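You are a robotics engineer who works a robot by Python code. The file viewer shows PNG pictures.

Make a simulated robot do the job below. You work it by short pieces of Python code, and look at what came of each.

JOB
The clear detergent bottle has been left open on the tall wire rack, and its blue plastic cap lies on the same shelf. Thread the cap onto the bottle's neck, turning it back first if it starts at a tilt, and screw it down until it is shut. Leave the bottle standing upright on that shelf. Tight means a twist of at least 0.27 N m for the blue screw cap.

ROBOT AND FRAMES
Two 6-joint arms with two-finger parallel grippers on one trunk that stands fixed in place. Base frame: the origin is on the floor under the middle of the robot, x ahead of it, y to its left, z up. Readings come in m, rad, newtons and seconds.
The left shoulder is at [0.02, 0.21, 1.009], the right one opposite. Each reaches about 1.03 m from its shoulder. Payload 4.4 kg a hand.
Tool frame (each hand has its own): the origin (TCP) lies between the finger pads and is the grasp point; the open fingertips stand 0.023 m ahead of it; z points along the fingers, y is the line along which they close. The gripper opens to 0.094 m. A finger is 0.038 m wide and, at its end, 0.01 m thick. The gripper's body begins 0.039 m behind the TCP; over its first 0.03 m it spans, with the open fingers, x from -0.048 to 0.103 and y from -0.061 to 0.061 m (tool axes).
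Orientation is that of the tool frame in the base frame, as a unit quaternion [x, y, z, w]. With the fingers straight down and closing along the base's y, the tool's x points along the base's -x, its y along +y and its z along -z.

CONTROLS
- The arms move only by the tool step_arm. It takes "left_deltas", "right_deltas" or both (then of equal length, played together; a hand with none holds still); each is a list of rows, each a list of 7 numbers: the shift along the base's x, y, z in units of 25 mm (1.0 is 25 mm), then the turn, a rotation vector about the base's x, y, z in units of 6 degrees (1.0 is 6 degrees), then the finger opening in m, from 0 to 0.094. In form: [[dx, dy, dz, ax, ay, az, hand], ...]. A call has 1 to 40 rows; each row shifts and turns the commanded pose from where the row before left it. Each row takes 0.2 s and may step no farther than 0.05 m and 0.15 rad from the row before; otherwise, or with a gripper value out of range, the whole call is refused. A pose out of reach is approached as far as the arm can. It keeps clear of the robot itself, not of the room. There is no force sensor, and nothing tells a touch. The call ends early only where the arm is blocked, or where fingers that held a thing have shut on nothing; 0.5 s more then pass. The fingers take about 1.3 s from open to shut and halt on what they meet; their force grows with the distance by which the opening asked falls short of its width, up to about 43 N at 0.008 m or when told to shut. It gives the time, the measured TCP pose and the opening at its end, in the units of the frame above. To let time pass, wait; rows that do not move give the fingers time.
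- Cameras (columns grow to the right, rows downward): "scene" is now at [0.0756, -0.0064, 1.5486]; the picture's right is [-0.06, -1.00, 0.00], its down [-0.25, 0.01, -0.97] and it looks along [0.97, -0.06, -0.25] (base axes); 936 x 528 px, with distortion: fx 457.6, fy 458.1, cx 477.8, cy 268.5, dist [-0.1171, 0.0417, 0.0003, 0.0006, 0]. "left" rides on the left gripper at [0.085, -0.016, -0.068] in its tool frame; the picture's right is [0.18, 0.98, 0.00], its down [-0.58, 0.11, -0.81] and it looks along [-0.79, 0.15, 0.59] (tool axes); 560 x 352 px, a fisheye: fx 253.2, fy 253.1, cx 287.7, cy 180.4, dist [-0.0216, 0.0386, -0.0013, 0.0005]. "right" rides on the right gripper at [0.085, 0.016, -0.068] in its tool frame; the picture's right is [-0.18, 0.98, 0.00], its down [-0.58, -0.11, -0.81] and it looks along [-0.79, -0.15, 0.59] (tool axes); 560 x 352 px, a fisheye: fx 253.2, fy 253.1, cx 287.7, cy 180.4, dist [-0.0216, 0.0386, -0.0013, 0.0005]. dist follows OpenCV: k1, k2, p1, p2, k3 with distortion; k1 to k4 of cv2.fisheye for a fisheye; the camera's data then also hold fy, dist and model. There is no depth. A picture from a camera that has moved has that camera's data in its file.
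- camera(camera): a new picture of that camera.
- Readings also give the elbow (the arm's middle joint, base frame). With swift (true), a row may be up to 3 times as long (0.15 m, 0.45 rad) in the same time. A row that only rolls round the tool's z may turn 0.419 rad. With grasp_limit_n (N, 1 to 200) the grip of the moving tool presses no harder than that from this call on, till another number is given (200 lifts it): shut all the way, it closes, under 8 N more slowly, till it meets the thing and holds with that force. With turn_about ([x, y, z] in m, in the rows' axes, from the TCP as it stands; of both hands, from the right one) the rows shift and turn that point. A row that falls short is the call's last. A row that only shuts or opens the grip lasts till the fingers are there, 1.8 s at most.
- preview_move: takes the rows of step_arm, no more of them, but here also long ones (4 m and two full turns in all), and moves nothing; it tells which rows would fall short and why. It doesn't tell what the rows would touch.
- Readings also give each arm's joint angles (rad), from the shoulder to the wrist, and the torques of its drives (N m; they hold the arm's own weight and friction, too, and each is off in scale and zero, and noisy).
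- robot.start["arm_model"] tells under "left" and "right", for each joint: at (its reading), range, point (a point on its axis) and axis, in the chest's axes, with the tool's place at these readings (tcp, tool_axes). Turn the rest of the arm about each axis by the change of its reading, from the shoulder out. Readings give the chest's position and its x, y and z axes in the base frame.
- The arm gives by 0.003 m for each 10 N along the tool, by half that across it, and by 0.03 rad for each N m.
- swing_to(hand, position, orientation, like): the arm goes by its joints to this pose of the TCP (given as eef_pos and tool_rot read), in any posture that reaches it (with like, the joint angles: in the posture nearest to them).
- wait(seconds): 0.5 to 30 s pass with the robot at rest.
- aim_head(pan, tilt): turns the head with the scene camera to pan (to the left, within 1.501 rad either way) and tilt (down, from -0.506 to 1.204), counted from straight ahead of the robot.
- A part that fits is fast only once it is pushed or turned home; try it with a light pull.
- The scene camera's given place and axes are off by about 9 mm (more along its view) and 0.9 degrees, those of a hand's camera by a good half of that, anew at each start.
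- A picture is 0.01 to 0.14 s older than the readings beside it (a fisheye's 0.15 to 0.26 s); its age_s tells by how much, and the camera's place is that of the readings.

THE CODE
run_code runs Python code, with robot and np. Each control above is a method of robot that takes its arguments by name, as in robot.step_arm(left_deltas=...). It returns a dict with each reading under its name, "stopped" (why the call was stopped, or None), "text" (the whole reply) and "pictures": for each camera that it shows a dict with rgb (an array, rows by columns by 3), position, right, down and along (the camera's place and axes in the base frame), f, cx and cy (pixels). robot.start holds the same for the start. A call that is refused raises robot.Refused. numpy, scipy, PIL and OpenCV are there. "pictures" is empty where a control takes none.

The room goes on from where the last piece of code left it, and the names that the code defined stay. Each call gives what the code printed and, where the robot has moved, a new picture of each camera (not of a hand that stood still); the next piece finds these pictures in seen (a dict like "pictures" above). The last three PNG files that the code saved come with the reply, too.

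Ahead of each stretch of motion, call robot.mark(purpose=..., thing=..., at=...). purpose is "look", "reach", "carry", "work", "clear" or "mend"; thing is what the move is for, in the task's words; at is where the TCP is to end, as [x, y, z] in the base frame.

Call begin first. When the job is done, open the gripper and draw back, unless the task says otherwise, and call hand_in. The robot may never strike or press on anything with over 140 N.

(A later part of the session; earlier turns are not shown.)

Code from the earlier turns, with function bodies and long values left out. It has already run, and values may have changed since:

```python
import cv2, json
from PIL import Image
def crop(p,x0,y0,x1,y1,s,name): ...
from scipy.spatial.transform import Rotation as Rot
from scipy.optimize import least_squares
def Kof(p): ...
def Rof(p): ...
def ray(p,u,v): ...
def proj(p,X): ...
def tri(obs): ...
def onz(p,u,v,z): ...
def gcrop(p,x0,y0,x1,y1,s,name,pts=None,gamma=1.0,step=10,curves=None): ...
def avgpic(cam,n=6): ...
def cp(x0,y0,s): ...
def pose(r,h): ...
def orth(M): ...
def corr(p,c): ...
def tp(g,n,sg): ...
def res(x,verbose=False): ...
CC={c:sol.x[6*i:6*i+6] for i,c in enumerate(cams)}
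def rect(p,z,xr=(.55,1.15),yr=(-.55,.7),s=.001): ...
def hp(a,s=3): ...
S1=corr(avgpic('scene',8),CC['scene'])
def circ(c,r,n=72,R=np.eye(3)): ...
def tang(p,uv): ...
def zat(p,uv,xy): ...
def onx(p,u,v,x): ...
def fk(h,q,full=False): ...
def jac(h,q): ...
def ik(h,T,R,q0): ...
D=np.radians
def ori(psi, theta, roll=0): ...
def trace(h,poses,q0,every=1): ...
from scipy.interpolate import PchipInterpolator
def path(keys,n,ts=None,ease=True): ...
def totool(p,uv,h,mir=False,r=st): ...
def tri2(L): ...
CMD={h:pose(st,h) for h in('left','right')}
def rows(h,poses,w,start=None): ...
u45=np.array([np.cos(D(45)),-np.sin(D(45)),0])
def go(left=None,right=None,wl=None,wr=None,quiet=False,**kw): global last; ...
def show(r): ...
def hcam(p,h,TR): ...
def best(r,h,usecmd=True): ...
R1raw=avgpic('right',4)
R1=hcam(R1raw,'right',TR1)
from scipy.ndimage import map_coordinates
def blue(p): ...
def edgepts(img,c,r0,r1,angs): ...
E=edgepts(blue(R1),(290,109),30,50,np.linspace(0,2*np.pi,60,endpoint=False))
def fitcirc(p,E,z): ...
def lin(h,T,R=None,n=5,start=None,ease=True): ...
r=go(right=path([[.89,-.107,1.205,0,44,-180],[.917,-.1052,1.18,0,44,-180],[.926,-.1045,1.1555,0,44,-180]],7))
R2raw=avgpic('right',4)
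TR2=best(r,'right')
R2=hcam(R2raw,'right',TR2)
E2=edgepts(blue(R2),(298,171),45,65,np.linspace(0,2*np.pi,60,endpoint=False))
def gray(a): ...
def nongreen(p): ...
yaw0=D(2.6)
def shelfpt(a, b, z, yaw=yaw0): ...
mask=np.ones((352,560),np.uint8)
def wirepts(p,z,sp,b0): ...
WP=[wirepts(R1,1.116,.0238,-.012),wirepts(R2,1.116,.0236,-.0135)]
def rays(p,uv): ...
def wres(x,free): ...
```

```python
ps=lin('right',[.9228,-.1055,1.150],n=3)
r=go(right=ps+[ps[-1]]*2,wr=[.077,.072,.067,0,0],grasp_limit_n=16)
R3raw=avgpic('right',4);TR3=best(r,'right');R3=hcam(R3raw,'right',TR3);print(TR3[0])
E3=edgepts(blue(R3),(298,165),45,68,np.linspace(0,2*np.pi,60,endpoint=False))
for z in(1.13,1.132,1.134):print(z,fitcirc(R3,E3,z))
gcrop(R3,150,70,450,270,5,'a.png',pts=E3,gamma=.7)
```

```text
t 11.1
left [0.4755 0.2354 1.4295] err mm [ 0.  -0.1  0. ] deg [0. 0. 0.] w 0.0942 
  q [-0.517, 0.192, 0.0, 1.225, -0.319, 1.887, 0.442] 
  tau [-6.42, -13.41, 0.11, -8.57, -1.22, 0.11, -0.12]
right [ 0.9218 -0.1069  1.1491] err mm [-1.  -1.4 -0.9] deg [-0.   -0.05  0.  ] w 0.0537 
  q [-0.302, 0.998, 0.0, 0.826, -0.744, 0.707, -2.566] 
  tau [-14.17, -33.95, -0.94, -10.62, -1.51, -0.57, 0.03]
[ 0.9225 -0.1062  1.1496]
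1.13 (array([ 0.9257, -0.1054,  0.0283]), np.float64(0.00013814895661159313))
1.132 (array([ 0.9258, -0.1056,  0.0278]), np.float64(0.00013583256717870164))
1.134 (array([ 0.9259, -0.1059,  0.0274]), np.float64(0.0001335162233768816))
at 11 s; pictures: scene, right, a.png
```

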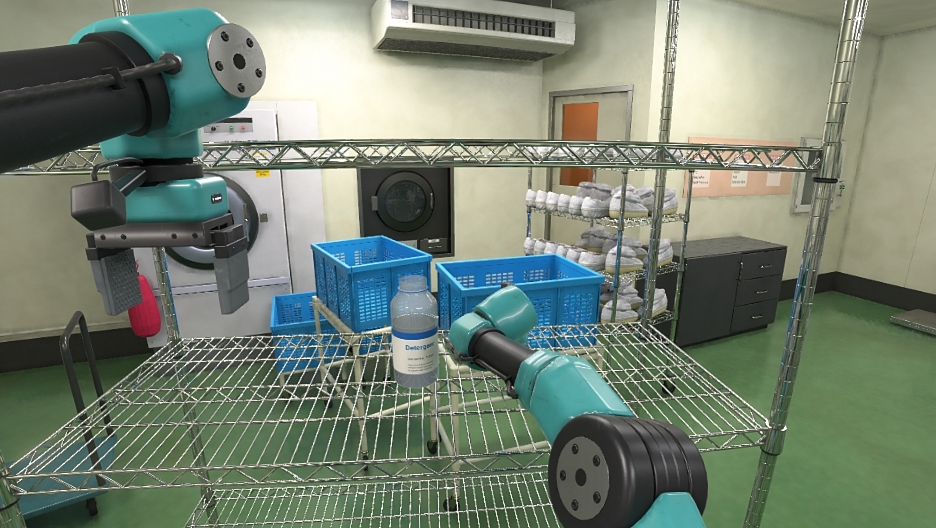

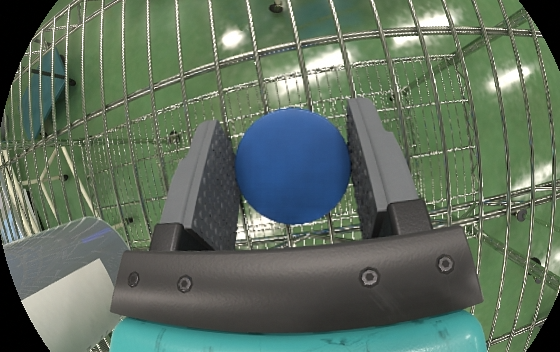

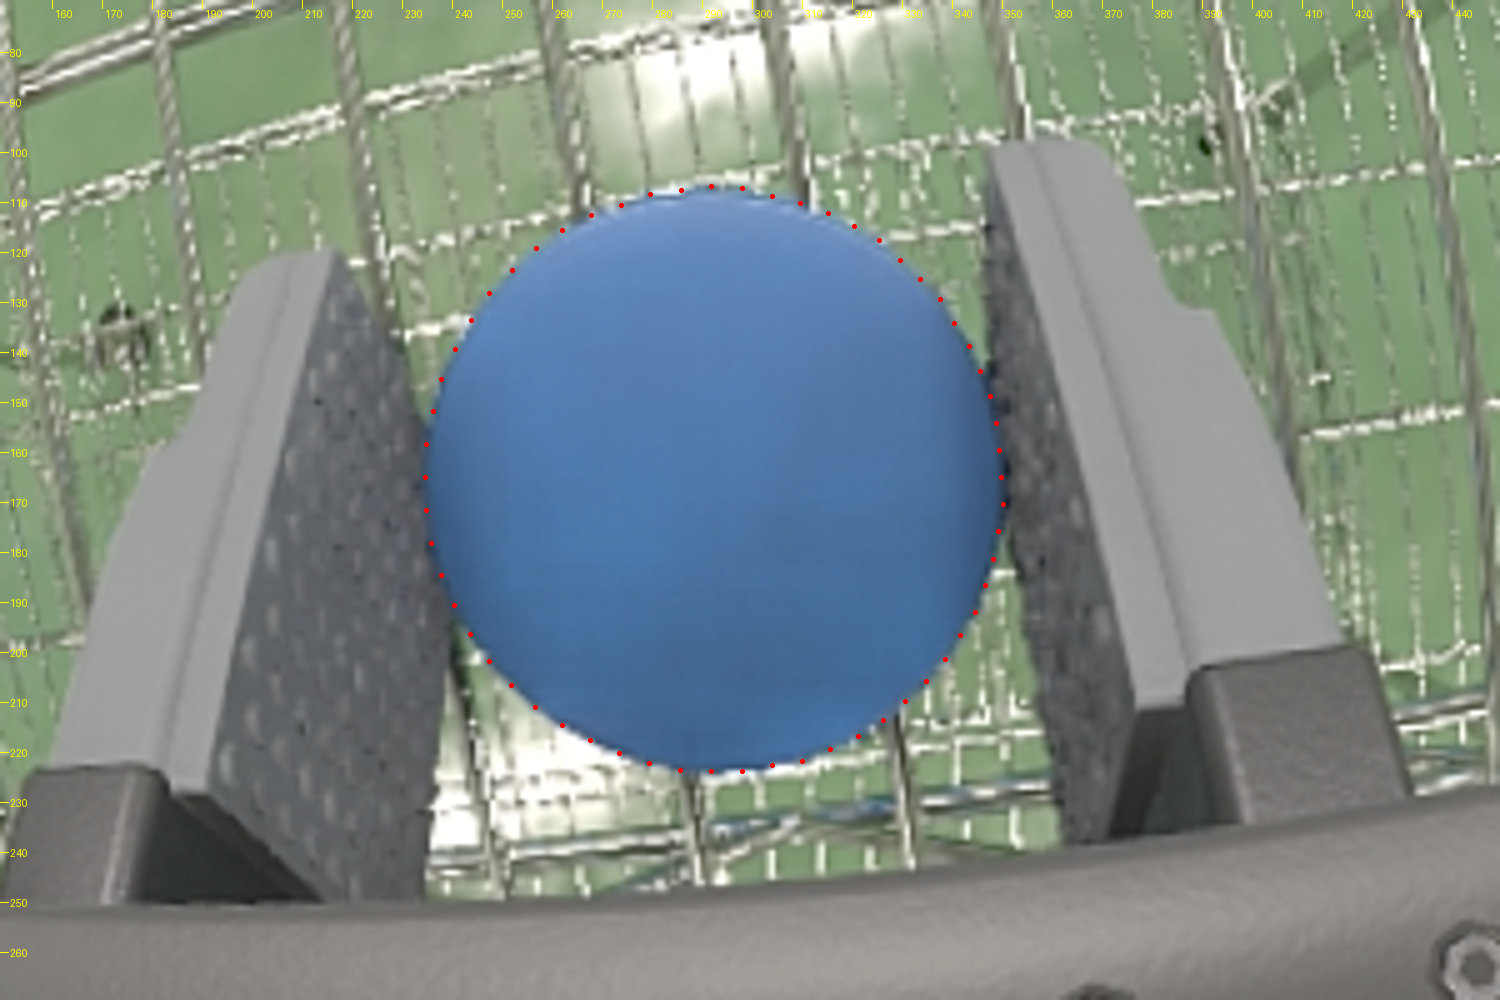

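```python
capT=TR3[1].T@(np.array([.9258,-.1056,1.132])-TR3[0]);print('cap top in tool',capT)
def seg(a,b,r,n=8):return [np.r_[a+(b-a)*k,r] for k in np.linspace(0,1,n)]
def spheres(h,q):
    T,R,p,a=fk(h,q,True);s=1 if h=='right' else -1;w=p[5];ax=s*a[5]
    L=seg(w,w+.075*ax,.052,4)+seg(w+.07*ax,p[4]+.01*ax,.045,10)+seg(p[4],p[3],.065,4)+seg(w,T-.11*R[:,2],.045,4)
    for x,z in((0,-.065),(0,-.08)):L+=seg(T+R@[x,-.03,z],T+R@[x,.03,z],.033,3)
    L+=[np.r_[T+R@[.098,.02*s,-.08],.024]]
    return np.array(L)
def gap(A_,B_):return (np.linalg.norm(A_[:,None,:3]-B_[None,:,:3],axis=2)-A_[:,None,3]-B_[None,:,3]).min()
edge=np.array(seg(np.array([.655,-.5,1.535]),np.array([.605,.6,1.535]),.018,80))
def rackgap(Sp):
    xf=.632-.045*Sp[:,1];dx=np.maximum(xf-Sp[:,0],0)
    up=np.hypot(dx,np.maximum(np.maximum(1.517-Sp[:,2],Sp[:,2]-1.555),0))-Sp[:,3];lo=np.hypot(dx,np.maximum(Sp[:,2]-1.119,0))-Sp[:,3]
    return round(float(up.min()),3),round(float(lo.min()),3)
for y in(-.04,0.,.04):
  for z in(1.36,1.40,1.43):
    for psi in(15,35):
        N=np.array([.47,y,z]);Rr=ori(psi,44,-180);q1,e=ik('right',N-Rr@capT,Rr,[-.7,.1,0,1.5,-.6,1,-2.6])
        q2,e=ik('right',N+[0,0,.01],ori(psi,90,-180),q1);ql,e=ik('left',N-[.003,-.009,.07],ori(-70,0,0),[-.1,.1,0,1.7,1.7,.8,-2.])
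        sight=np.array(seg(S1['position'],N,0,40))
        print(y,z,psi,q1.round(2),q2[4:].round(2),ql[3:].round(2),'sight %.3f %.3f'%(gap(sight,spheres('right',q1)),gap(sight,spheres('left',ql))),'LR %.3f'%min([gap(spheres('right',q1),spheres('left',ql))]+[gap(spheres('right',np.r_[q2[:6],k]),spheres('left',ql)) for k in np.arange(-3,3,.2)]),rackgap(spheres('right',np.r_[q2[:6],-2.3])))
```

```text
cap top in tool [-0.0103 -0.0006  0.0146]
-0.04 1.36 15 [-0.85  0.03  0.    1.92 -0.83  0.87 -2.24] [-0.25  1.7  -2.63] [ 1.94  1.66  0.76 -2.14] sight -0.034 0.069 LR 0.057 (0.072, 0.314)
-0.04 1.36 35 [-0.79  0.02  0.    1.85 -0.48  0.75 -2.82] [-0.25  1.7  -2.98] [ 1.94  1.66  0.76 -2.14] sight 0.000 0.069 LR 0.057 (0.072, 0.314)
-0.04 1.4 15 [-0.87  0.05  0.    1.79 -0.78  0.96 -2.32] [-0.25  1.82 -2.65] [ 1.87  1.56  0.71 -1.98] sight -0.018 0.069 LR 0.052 (0.05, 0.353)
-0.04 1.4 35 [-0.81  0.03  0.    1.73 -0.44  0.86 -2.85] [-0.25  1.82 -2.99] [ 1.87  1.56  0.71 -1.98] sight 0.007 0.069 LR 0.052 (0.05, 0.353)
-0.04 1.43 15 [-0.89  0.07  0.    1.7  -0.74  1.03 -2.37] [-0.26  1.92 -2.66] [ 1.81  1.48  0.69 -1.86] sight -0.003 0.067 LR 0.049 (0.045, 0.383)
-0.04 1.43 35 [-0.83  0.05  0.    1.63 -0.43  0.94 -2.88] [-0.26  1.92 -3.01] [ 1.81  1.48  0.69 -1.86] sight 0.012 0.067 LR 0.049 (0.045, 0.383)
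0.0 1.36 15 [-0.9   0.09  0.    1.88 -0.86  0.88 -2.18] [-0.24  1.71 -2.59] [ 1.96  1.59  0.82 -2.09] sight -0.042 0.069 LR 0.055 (0.07, 0.313)
0.0 1.36 35 [-0.84  0.07  0.    1.83 -0.53  0.75 -2.72] [-0.24  1.71 -2.94] [ 1.96  1.59  0.82 -2.09] sight -0.007 0.069 LR 0.055 (0.07, 0.313)
0.0 1.4 15 [-0.92  0.11  0.    1.76 -0.8   0.97 -2.26] [-0.24  1.83 -2.6 ] [ 1.88  1.5   0.78 -1.94] sight -0.022 0.069 LR 0.050 (0.047, 0.353)
0.0 1.4 35 [-0.87  0.08  0.    1.71 -0.49  0.85 -2.77] [-0.24  1.83 -2.95] [ 1.88  1.5   0.78 -1.94] sight 0.005 0.069 LR 0.050 (0.047, 0.353)
0.0 1.43 15 [-0.94  0.12  0.    1.66 -0.77  1.04 -2.31] [-0.25  1.93 -2.61] [ 1.83  1.43  0.76 -1.83] sight -0.005 0.069 LR 0.048 (0.042, 0.382)
0.0 1.43 35 [-0.88  0.1   0.    1.61 -0.47  0.93 -2.8 ] [-0.25  1.93 -2.96] [ 1.83  1.43  0.76 -1.83] sight 0.011 0.069 LR 0.048 (0.042, 0.382)
0.04 1.36 15 [-0.94  0.16  0.    1.84 -0.87  0.9  -2.12] [-0.23  1.72 -2.55] [ 1.96  1.52  0.89 -2.05] sight -0.035 0.069 LR 0.054 (0.068, 0.313)
0.04 1.36 35 [-0.89  0.13  0.    1.81 -0.57  0.75 -2.64] [-0.23  1.72 -2.9 ] [ 1.96  1.52  0.89 -2.05] sight -0.018 0.069 LR 0.054 (0.068, 0.313)
0.04 1.4 15 [-0.97  0.17  0.    1.72 -0.82  0.99 -2.2 ] [-0.23  1.85 -2.56] [ 1.89  1.45  0.86 -1.91] sight -0.019 0.069 LR 0.049 (0.045, 0.352)
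0.04 1.4 35 [-0.91  0.14  0.    1.68 -0.52  0.85 -2.7 ] [-0.23  1.85 -2.91] [ 1.89  1.45  0.86 -1.91] sight 0.001 0.069 LR 0.049 (0.045, 0.352)
0.04 1.43 15 [-0.98  0.19  0.    1.62 -0.78  1.06 -2.26] [-0.24  1.95 -2.58] [ 1.83  1.39  0.84 -1.8 ] sight -0.006 0.069 LR 0.047 (0.039, 0.382)
0.04 1.43 35 [-0.93  0.16  0.    1.58 -0.5   0.93 -2.74] [-0.24  1.95 -2.92] [ 1.83  1.39  0.84 -1.8 ] sight 0.011 0.069 LR 0.047 (0.039, 0.382)
at 11 s; pictures: none, as the robot has not moved
```

```python
N=np.array([.465,-.02,1.405]);PSI=31
hd=np.array([np.cos(D(PSI)),np.sin(D(PSI)),0]);Rr=ori(PSI,44,-180)
Tw=N+[0,0,.042]-.062*hd-Rr@capT
pR=path([[.9228,-.1055,1.150,0,44,-180],[.905,-.112,1.19,0,44,-180],[.72,-.125,1.25,12,44,-180],[.53,-.095,1.33,26,44,-180],[*Tw,PSI,44,-180]],26,ts=[0,.1,.42,.74,1])
q=np.array(last['right_joint angles']);trace('right',pR,q,3)
g=[]
bot=np.array(seg(np.array([.867,.052,1.15]),np.array([.867,.052,1.29]),.043))
for T,R in pR:
    q,e=ik('right',T,R,q);Sp=spheres('right',q);g.append((*rackgap(Sp),gap(Sp,bot)))
print(np.min(g,0))
pv=robot.preview_move(right_deltas=rows('right',pR,0))['text'];print(pv)
if 'every row' in pv and np.min(g)>.015 and q[6]>-2.87:
    robot.mark(purpose='carry',thing='blue plastic cap',at=[float(v) for v in Tw])
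    r=go(right=pR)
```

```text
0 [ 0.921 -0.107  1.16 ] [-0.31  0.99  0.    0.81 -0.73  0.73 -2.58] dq0.02 elb [ 0.41 -0.17  1.26] wr [ 0.793 -0.107  1.283]  
3 [ 0.903 -0.112  1.192] [-0.32  0.92  0.    0.87 -0.73  0.75 -2.57] dq0.04 elb [ 0.4  -0.18  1.29] wr [ 0.775 -0.113  1.315]  
6 [ 0.849 -0.119  1.216] [-0.34  0.74  0.    1.16 -0.79  0.65 -2.5 ] dq0.12 elb [ 0.35 -0.21  1.35] wr [ 0.722 -0.125  1.339]  
9 [ 0.76  -0.124  1.238] [-0.36  0.51  0.    1.51 -0.82  0.54 -2.49] dq0.11 elb [ 0.27 -0.25  1.41] wr [ 0.634 -0.144  1.361]  
12 [ 0.672 -0.122  1.267] [-0.42  0.32  0.    1.73 -0.75  0.51 -2.58] dq0.06 elb [ 0.19 -0.29  1.44] wr [ 0.549 -0.156  1.39 ]  
15 [ 0.584 -0.107  1.301] [-0.52  0.16  0.    1.86 -0.64  0.55 -2.69] dq0.05 elb [ 0.12 -0.31  1.46] wr [ 0.467 -0.156  1.424]  
18 [ 0.511 -0.09   1.343] [-0.65  0.03  0.    1.9  -0.57  0.67 -2.73] dq0.04 elb [ 0.06 -0.34  1.46] wr [ 0.398 -0.148  1.466]  
21 [ 0.456 -0.073  1.399] [-0.79 -0.03  0.    1.84 -0.54  0.83 -2.72] dq0.06 elb [ 0.04 -0.35  1.46] wr [ 0.345 -0.136  1.522]  
24 [ 0.418 -0.058  1.451] [-0.91 -0.05  0.    1.74 -0.53  0.99 -2.7 ] dq0.05 elb [ 0.03 -0.36  1.45] wr [ 0.309 -0.123  1.574]  
25 [ 0.409 -0.054  1.465] [-0.94 -0.05  0.    1.71 -0.53  1.03 -2.69] dq0.04 elb [ 0.03 -0.36  1.45] wr [ 0.3   -0.12   1.588]  
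[0.073  0.053  0.0447]
every row is in reach
t 16.8
left [0.4755 0.2354 1.4294] err mm [ 0.  -0.1 -0.1] deg [0. 0. 0.] w 0.0942 
  q [-0.517, 0.192, 0.0, 1.225, -0.319, 1.887, 0.442] 
  tau [-6.33, -13.64, -0.16, -8.53, -1.19, 0.03, -0.09]
right [ 0.4106 -0.0572  1.4637] err mm [ 1.3 -3.  -0.9] deg [-0.13 -0.25  0.05] w 0.0537 
  q [-0.941, -0.052, 0.0, 1.712, -0.532, 1.023, -2.695] 
  tau [-3.12, -2.46, -1.26, -10.63, -1.52, -0.48, 0.01]
at 17 s; pictures: scene, right
```

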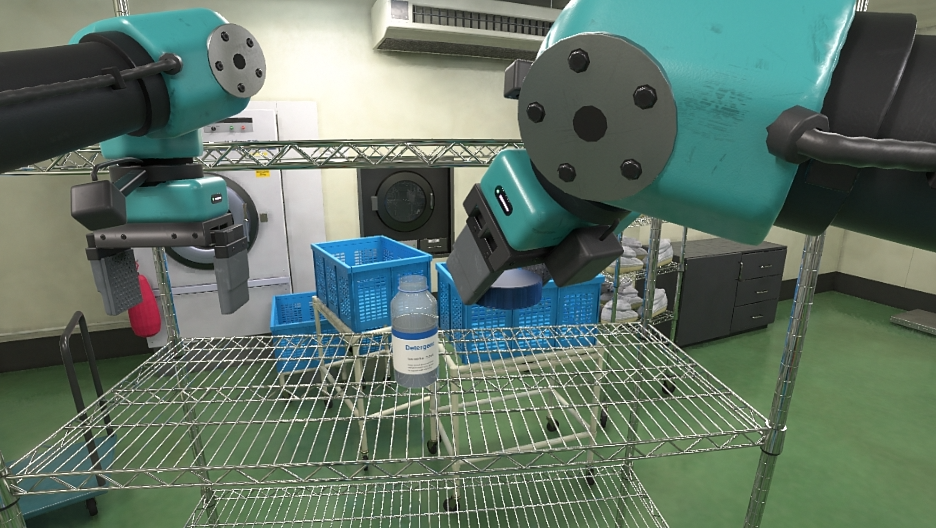

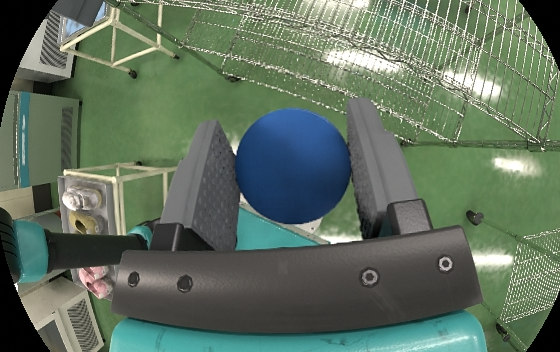

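```python
Bxy=np.array([.867,.052])
pL=path([[.4755,.2355,1.4295,0,90,0],[.59,.235,1.315,-36,38,0],[*(np.array([*Bxy,1.255])-.088*u45),-45,0,0]],22)
q=np.array(last['left_joint angles']);g=[]
for T,R in pL:
    q,e=ik('left',T,R,q);Sp=spheres('left',q);g.append((*rackgap(Sp),gap(Sp,bot),gap(Sp,spheres('right',last['right_joint angles']))))
print(np.min(g,0),q)
pv=robot.preview_move(left_deltas=rows('left',pL,.094))['text'];print(pv)
if 'every row' in pv and np.min(g)>.01:
    robot.mark(purpose='reach',thing='clear detergent bottle',at=[.860,.059,1.251])
    r=go(left=pL)
    L1raw=avgpic('left',4);TL1=best(r,'left',False);L1=hcam(L1raw,'left',TL1);print(TL1[0])
    gcrop(L1,80,0,480,280,4,'a.png',curves=[proj(L1,circ([*Bxy,z],rr_)) for z,rr_ in((1.229,.042),(1.275,.0415),(1.301,.0265),(1.318,.024))],step=20)
```

```text
[0.074  0.014  0.0771 0.1594] [-0.0961  0.6282  0.      1.1724  1.4682  0.6391 -1.8809]
every row is in reach
t 21.7
left [0.8035 0.1117 1.2546] err mm [-1.3 -2.5 -0.4] deg [ 0.22 -0.09  0.21] w 0.0942 
  q [-0.098, 0.628, 0.0, 1.176, 1.473, 0.635, -1.89] 
  tau [-11.49, -33.05, 0.11, -10.04, 0.97, 0.52, -0.14]
right [ 0.4106 -0.0574  1.4637] err mm [ 1.3 -3.2 -0.9] deg [-0.13 -0.25  0.05] w 0.0537 
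  q [-0.941, -0.052, 0.0, 1.712, -0.532, 1.023, -2.697] 
  tau [-2.86, -2.37, -1.23, -10.41, -1.5, -0.63, 0.01]
[0.804  0.1121 1.2545]
at 22 s; pictures: scene, left, a.png
```

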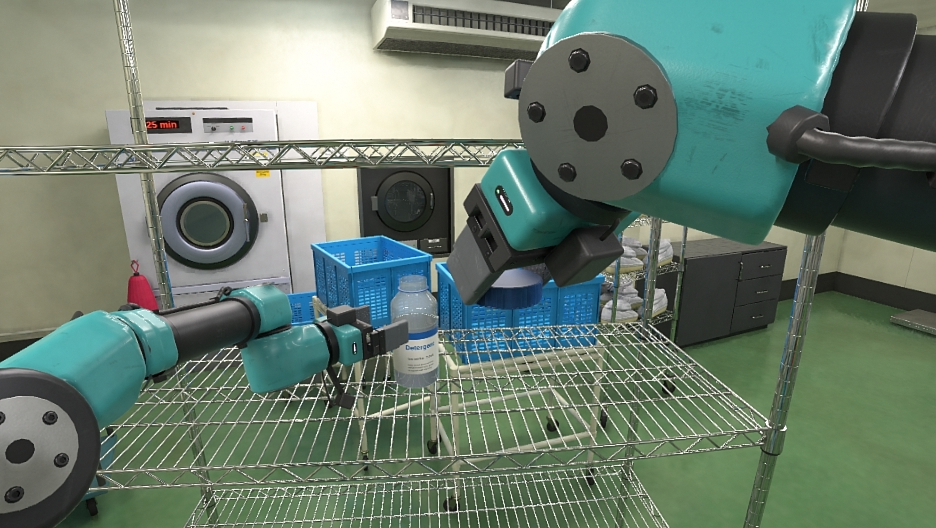

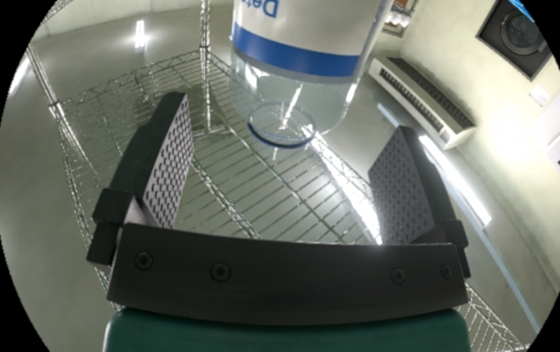

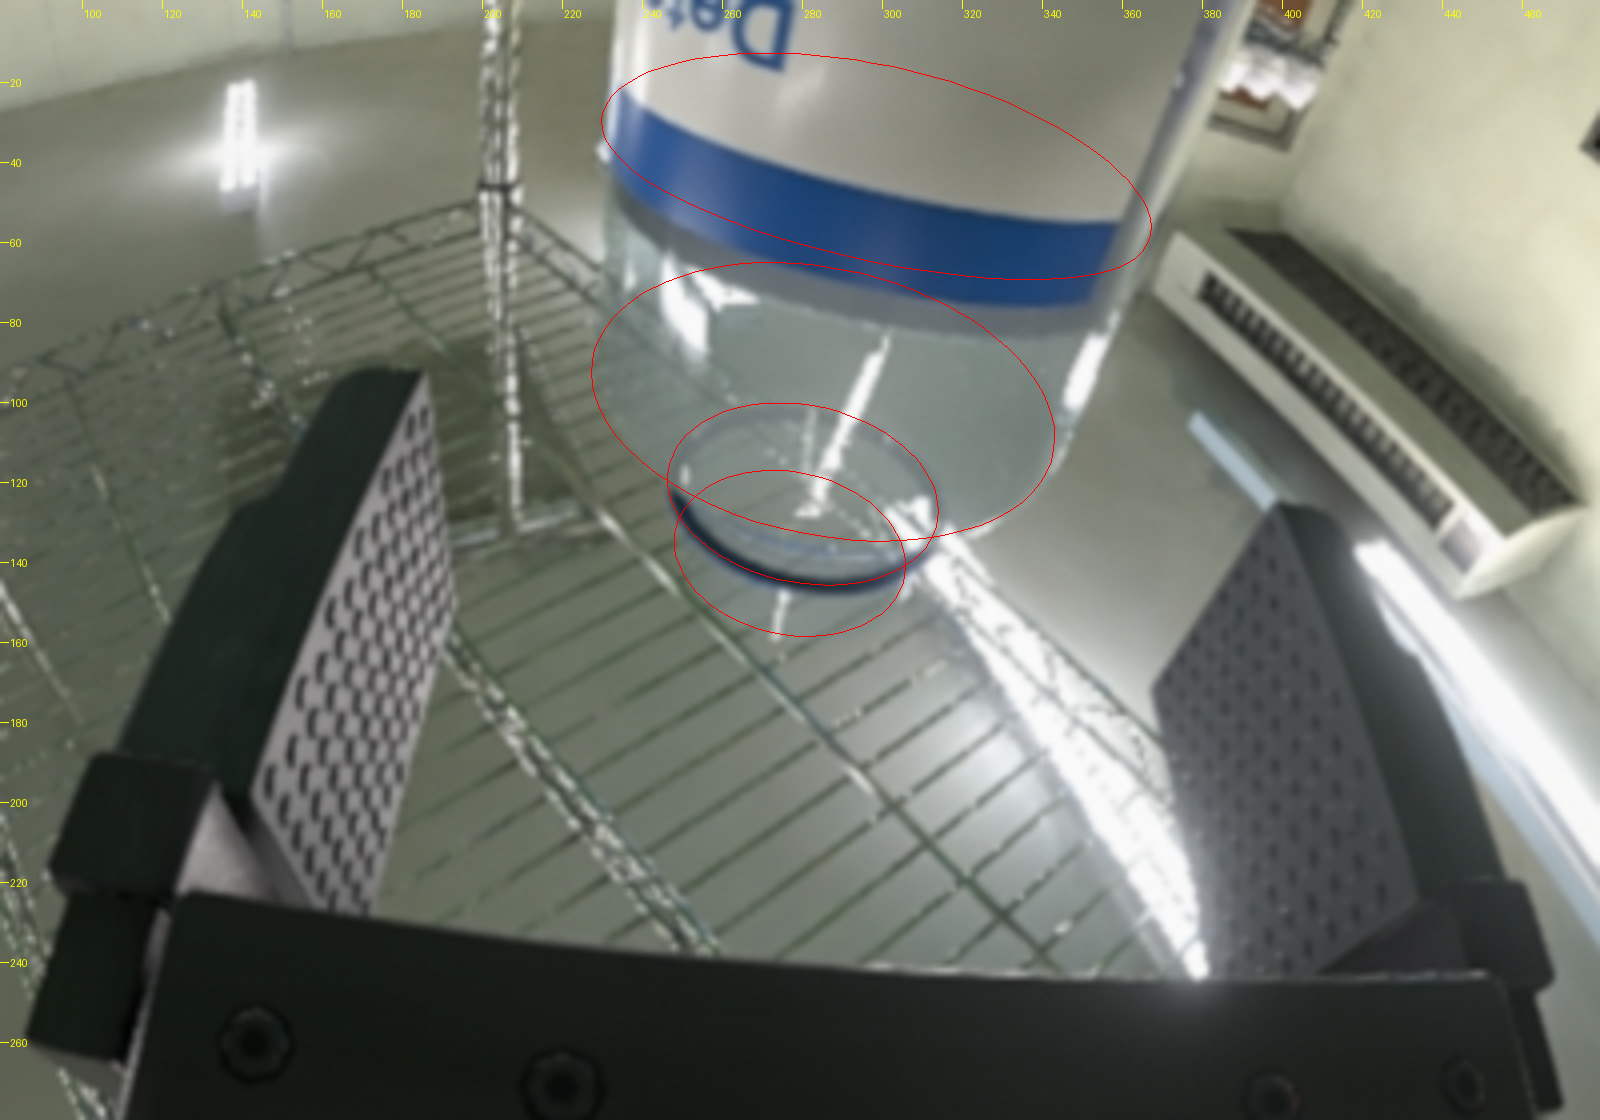

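```python
A=cp(360,255,6);B=cp(0,140,6);C_=cp(80,0,4)
rws=[];b=[]
for p,uv,sg in[(S1,A(190,455),1),(S1,A(468,445),-1),(R1,B(200,250),-1),(R1,B(425,978),1),(L1,C_(607,100),-1),(L1,C_(1115,315),1)]:
    n,c,d=tang(p,uv);rws.append([*n,sg]);b.append(c)
s_,*_=np.linalg.lstsq(np.array(rws),np.array(b),rcond=None);print(s_,np.array(rws)@s_-b)
gcrop(L1,210,0,400,170,8,'a.png',gamma=1.2)
S3=corr(avgpic('scene',4),CC['scene'])
gcrop(S3,300,260,460,420,7,'b.png',pts=proj(S3,[TL1[0]+TL1[1]@[x,y,.023] for x in(-.019,.019) for y in(-.057,-.047,.047)]))
```

```text
[0.8681 0.0523 0.0416] [-0.001   0.0004 -0.0002  0.0014  0.0009  0.0007]
at 22 s; pictures: a.png, b.png
```

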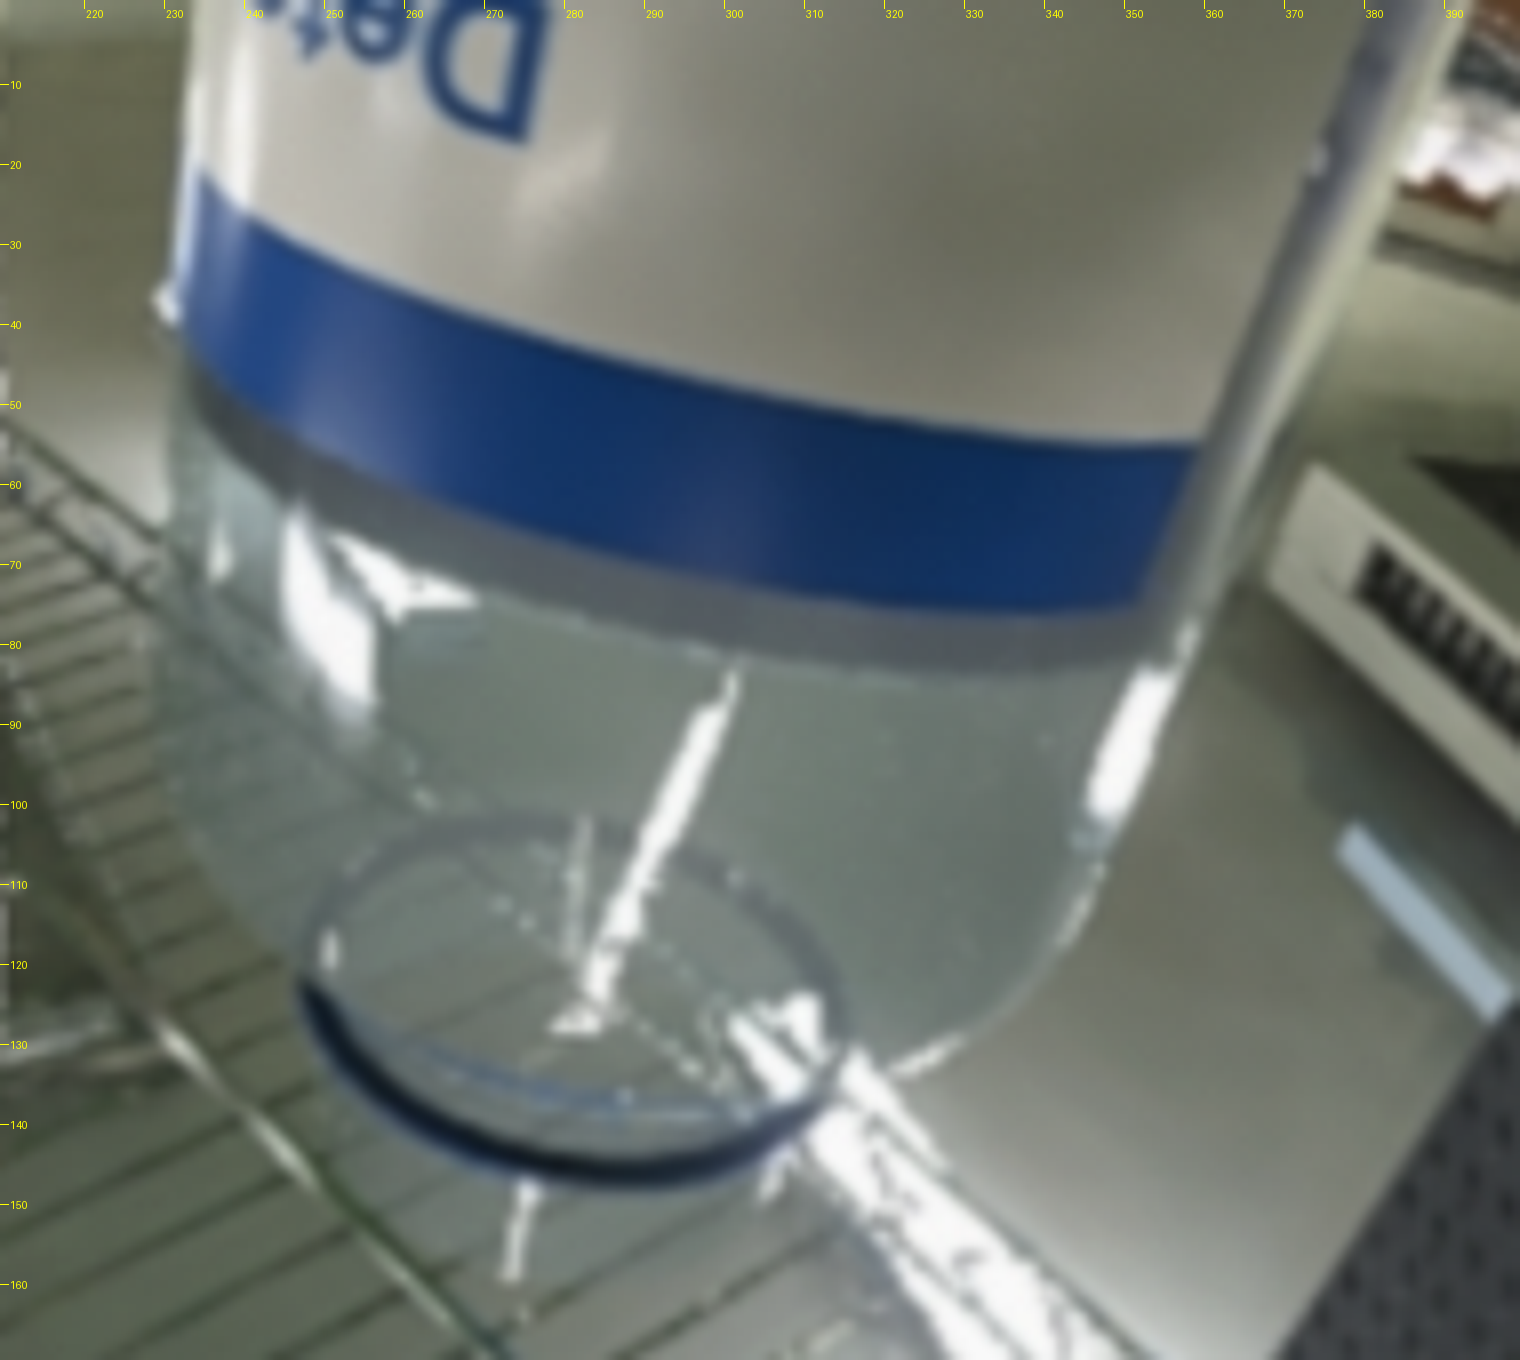

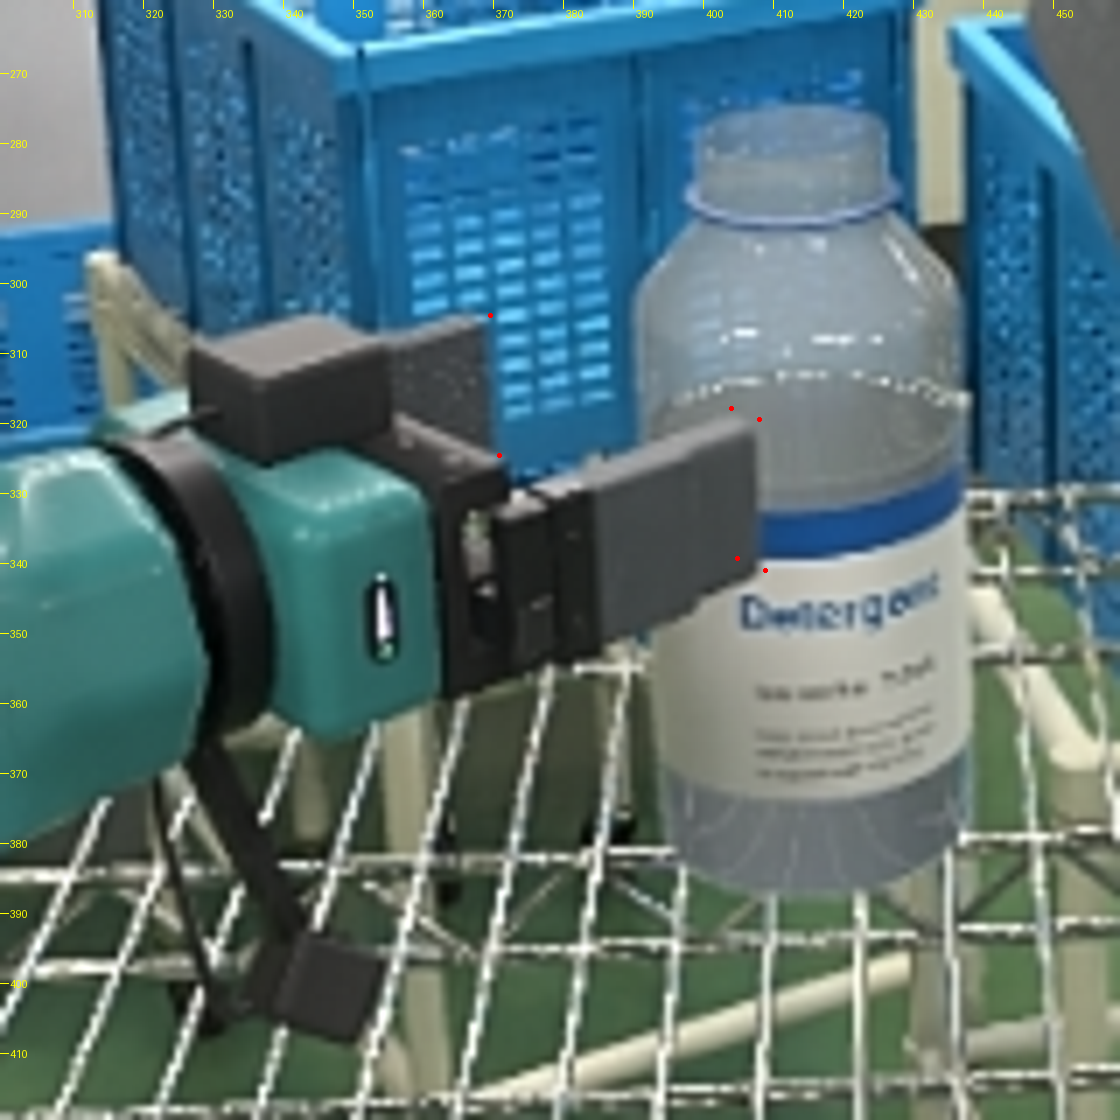

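```python
Bxy=np.array([.868,.0523])
r=go(left=lin('left',np.array([*Bxy,1.251])-.0095*u45,n=8))
L2raw=avgpic('left',4);TL2=best(r,'left',False);L2=hcam(L2raw,'left',TL2);print(TL2[0],TL2[1].T@(np.array([*Bxy,1.251])-TL2[0]))
gcrop(L2,60,0,500,280,3,'a.png',curves=[proj(L2,circ([*Bxy,z],rr_)) for z,rr_ in((1.2,.0415),(1.233,.0415),(1.275,.0415))],step=20)
```

```text
t 23.7
left [0.8623 0.0572 1.2518] err mm [ 1.  -1.8  0.8] deg [ 0.22 -0.09  0.21] w 0.0942 
  q [-0.173, 0.791, 0.0, 0.925, 1.342, 0.576, -1.714] 
  tau [-13.19, -36.97, -0.02, -10.19, 0.8, 0.14, -0.13]
right [ 0.4107 -0.0574  1.4637] err mm [ 1.4 -3.2 -0.9] deg [-0.13 -0.25  0.05] w 0.0537 
  q [-0.941, -0.052, 0.0, 1.712, -0.532, 1.023, -2.697] 
  tau [-3.13, -2.14, -1.04, -10.0, -1.58, -0.69, 0.09]
[0.8617 0.0573 1.2515] [0.0005 0.0009 0.0079]
at 24 s; pictures: scene, left, a.png
```

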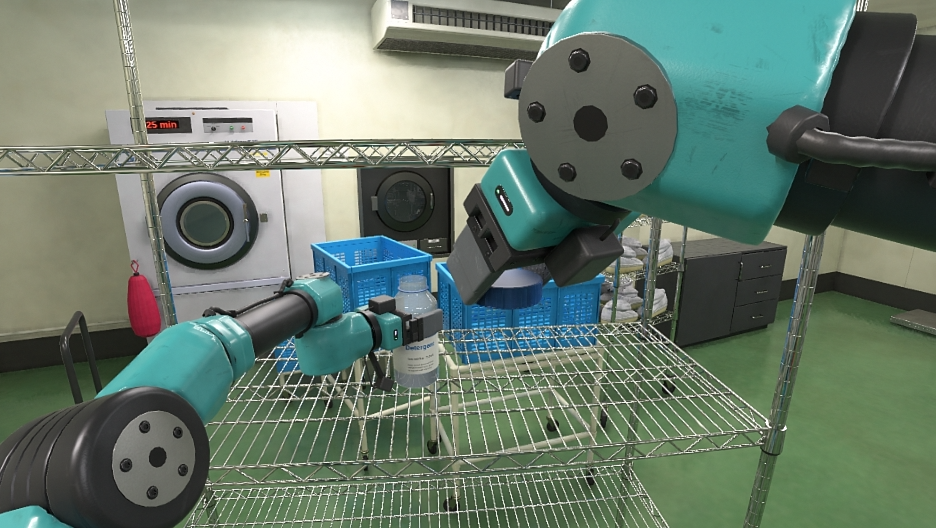

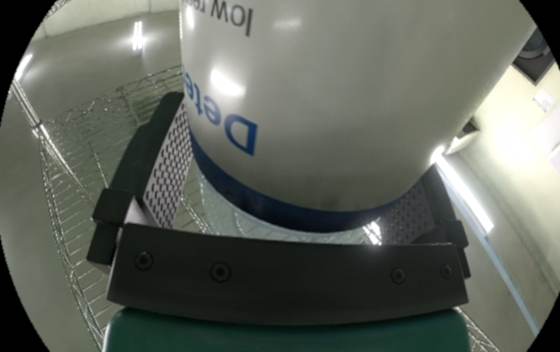

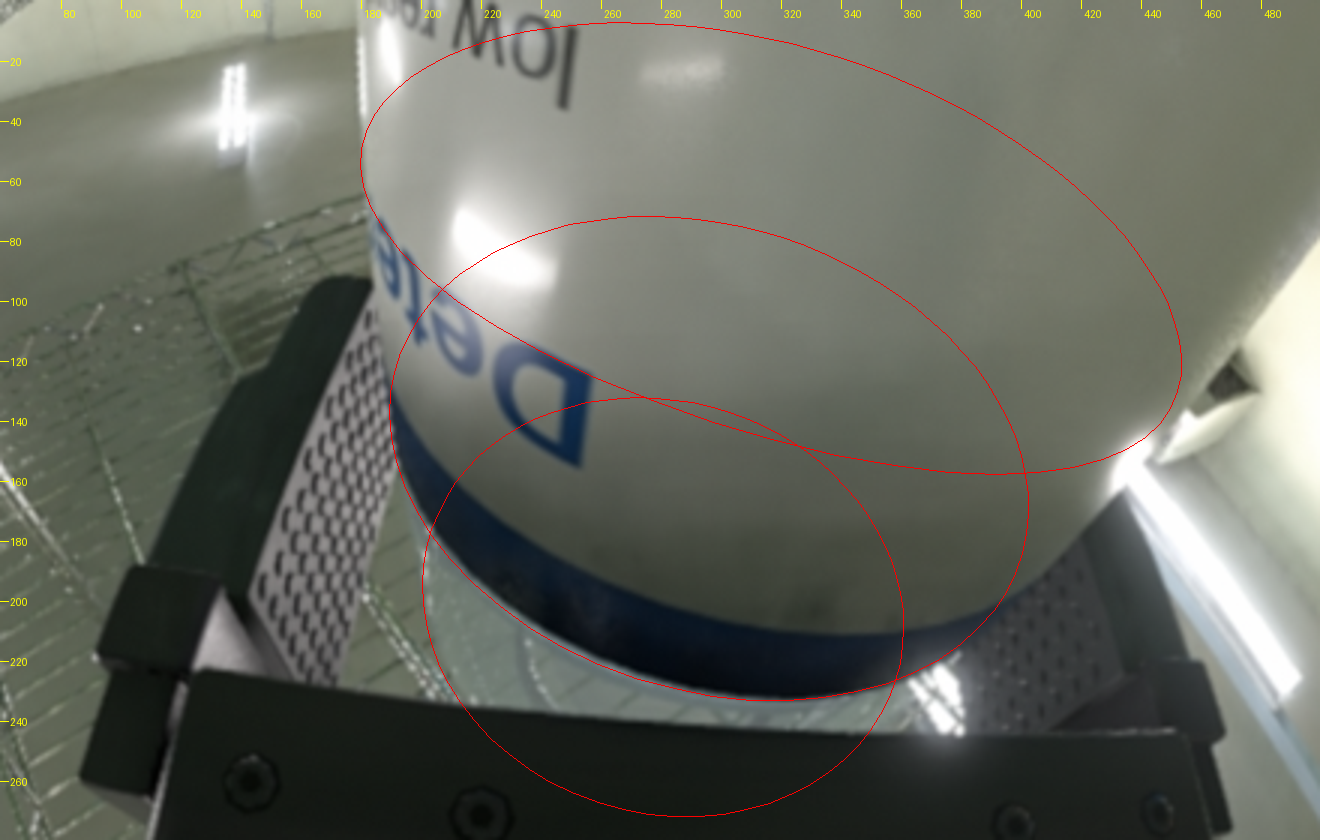

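```python
GRASP_L=CMD['left']
r=go(left=[CMD['left']]*2,wl=0,grasp_limit_n=25)
Lg=avgpic('left',3);Sg=corr(avgpic('scene',3),CC['scene']);rg=r
if .077<r['left_width']<.086:
    robot.mark(purpose='carry',thing='clear detergent bottle',at=[.462,-.012,1.338])
    r=go(left=lin('left',GRASP_L[0]+[-.006,0,.025],n=4))
    Lh=avgpic('left',3);Sh=corr(avgpic('scene',3),CC['scene'])
    a=gray(Lg['rgb']);b=gray(Lh['rgb']);Image.fromarray(np.stack([a,b,b],2).astype(np.uint8)).resize((1120,704)).save('a.png')
    gcrop(Sh,340,245,480,405,6,'b.png')
```

```text
t 24.9
left [0.8626 0.0576 1.2519] err mm [ 1.3 -1.4  0.9] deg [0.14 0.12 0.36] w 0.0833 
  q [-0.173, 0.791, 0.0, 0.925, 1.342, 0.576, -1.712] 
  tau [-14.06, -36.69, -0.11, -10.12, 0.67, 0.4, -0.16]
right [ 0.4107 -0.0574  1.4637] err mm [ 1.4 -3.2 -0.9] deg [-0.13 -0.25  0.05] w 0.0537 
  q [-0.941, -0.052, 0.0, 1.712, -0.532, 1.023, -2.697] 
  tau [-3.25, -2.14, -0.7, -10.0, -1.54, -0.65, 0.03]
t 26.0
left [0.8547 0.0581 1.277 ] err mm [-0.6 -0.9  1. ] deg [0.29 0.06 0.21] w 0.0833 
  q [-0.19, 0.763, 0.0, 0.916, 1.279, 0.567, -1.635] 
  tau [-15.11, -41.19, -0.12, -13.69, 1.33, 0.32, -0.11]
right [ 0.4108 -0.0574  1.4637] err mm [ 1.5 -3.2 -0.9] deg [-0.13 -0.25  0.05] w 0.0537 
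  q [-0.941, -0.052, 0.0, 1.712, -0.532, 1.023, -2.697] 
  tau [-3.54, -2.52, -1.0, -10.06, -1.61, -0.69, 0.12]
at 26 s; pictures: scene, left, a.png, b.png
```

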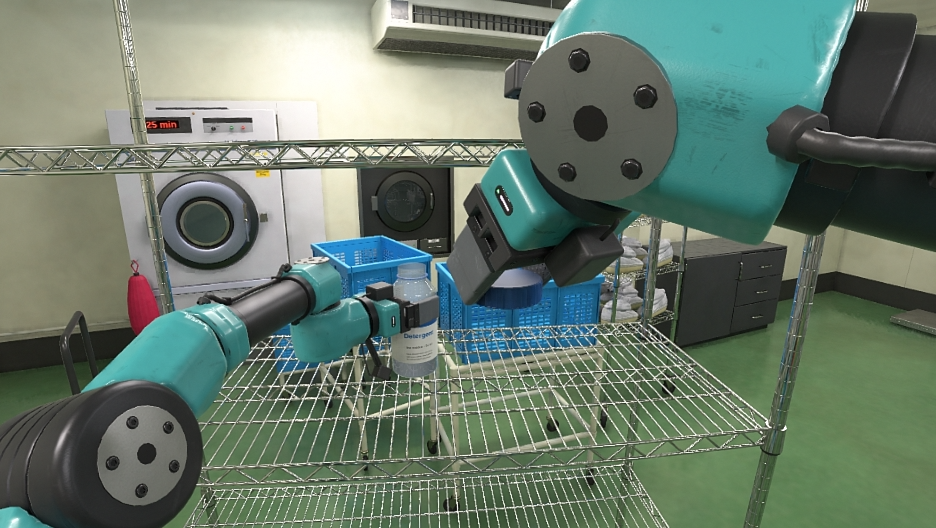

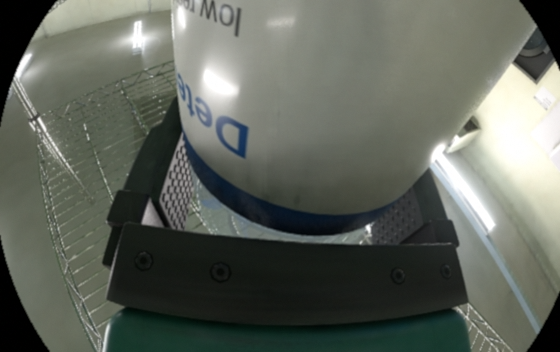

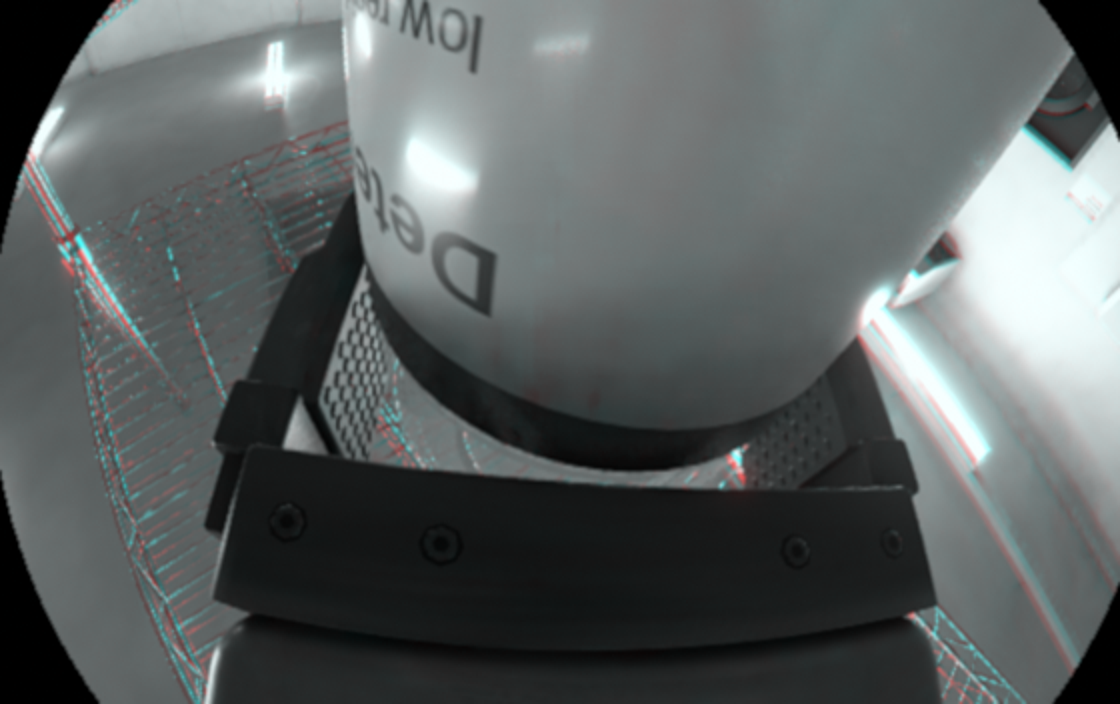

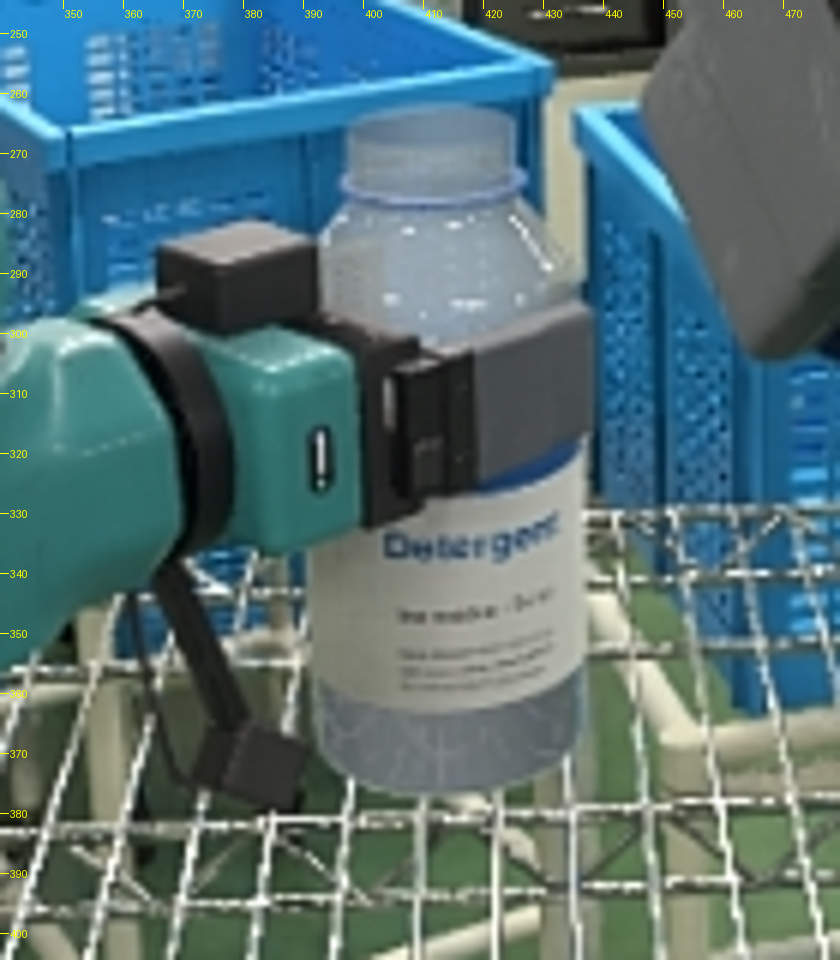

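```python
TLw=np.array([.4623,-.0125,1.337])
def path2(keys,n,ts=None):
    keys=np.array(keys,float);ts=np.linspace(0,1,len(keys)) if ts is None else ts
    f=PchipInterpolator(ts,keys);s=np.arange(1,n+1)/n;s=.15*s+.85*(3*s**2-2*s**3)
    return [(k[:3],ori(*k[3:6])) for k in f(s)]
pL=path2([[*CMD['left'][0],-45,0,0],[.66,.035,1.31,-57,0,0],[*TLw,-70,0,0]],20)
q=np.array(last['left_joint angles']);g=[]
for T,R in pL:
    q,e=ik('left',T,R,q);Sp=spheres('left',q);g.append((*rackgap(Sp),gap(Sp,spheres('right',last['right_joint angles']))))
print(np.min(g,0),q)
pv=robot.preview_move(left_deltas=rows('left',pL,0))['text'];print(pv)
if 'every row' in pv and np.min(g)>.02:
    r=go(left=pL)
    R4raw=avgpic('right',6);TR4=best(r,'right',False);R4=hcam(R4raw,'right',TR4);TL4=best(r,'left',False);S4=corr(avgpic('scene',6),CC['scene']);L4=avgpic('left',3)
    print(TR4[0],TL4[0])
    Np=TL4[0]+TL4[1]@[-.068,0,.008];Cp=TR4[0]+TR4[1]@capT;print(Np,Cp)
    gcrop(R4,200,0,390,230,5,'a.png',curves=[proj(R4,circ(Np,.024)),proj(R4,circ(Cp,.0278))])
    gcrop(S4,410,250,570,390,8,'b.png',curves=[proj(S4,circ(Np,.024)),proj(S4,circ(Cp,.0278))])
```

```text
[0.089  0.036  0.1378] [-0.4161  0.0982  0.      1.8753  1.5202  0.7343 -1.9382]
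every row is in reach
t 30.5
left [ 0.4617 -0.0123  1.3394] err mm [-0.6  0.2  2.4] deg [ 0.36 -0.05 -0.08] w 0.0833 
  q [-0.421, 0.098, 0.0, 1.871, 1.51, 0.73, -1.929] 
  tau [-6.88, -15.83, 0.03, -13.01, 1.96, 0.85, -0.09]
right [ 0.4106 -0.0574  1.4638] err mm [ 1.3 -3.2 -0.8] deg [-0.13 -0.25  0.05] w 0.0537 
  q [-0.941, -0.052, 0.0, 1.712, -0.532, 1.023, -2.697] 
  tau [-3.73, -2.06, -1.17, -10.6, -1.58, -0.68, 0.12]
[ 0.41   -0.0564  1.464 ] [ 0.4619 -0.0129  1.3388]
[ 0.4646 -0.0208  1.4067] [ 0.4126 -0.0542  1.4465]
at 30 s; pictures: scene, left, a.png, b.png
```

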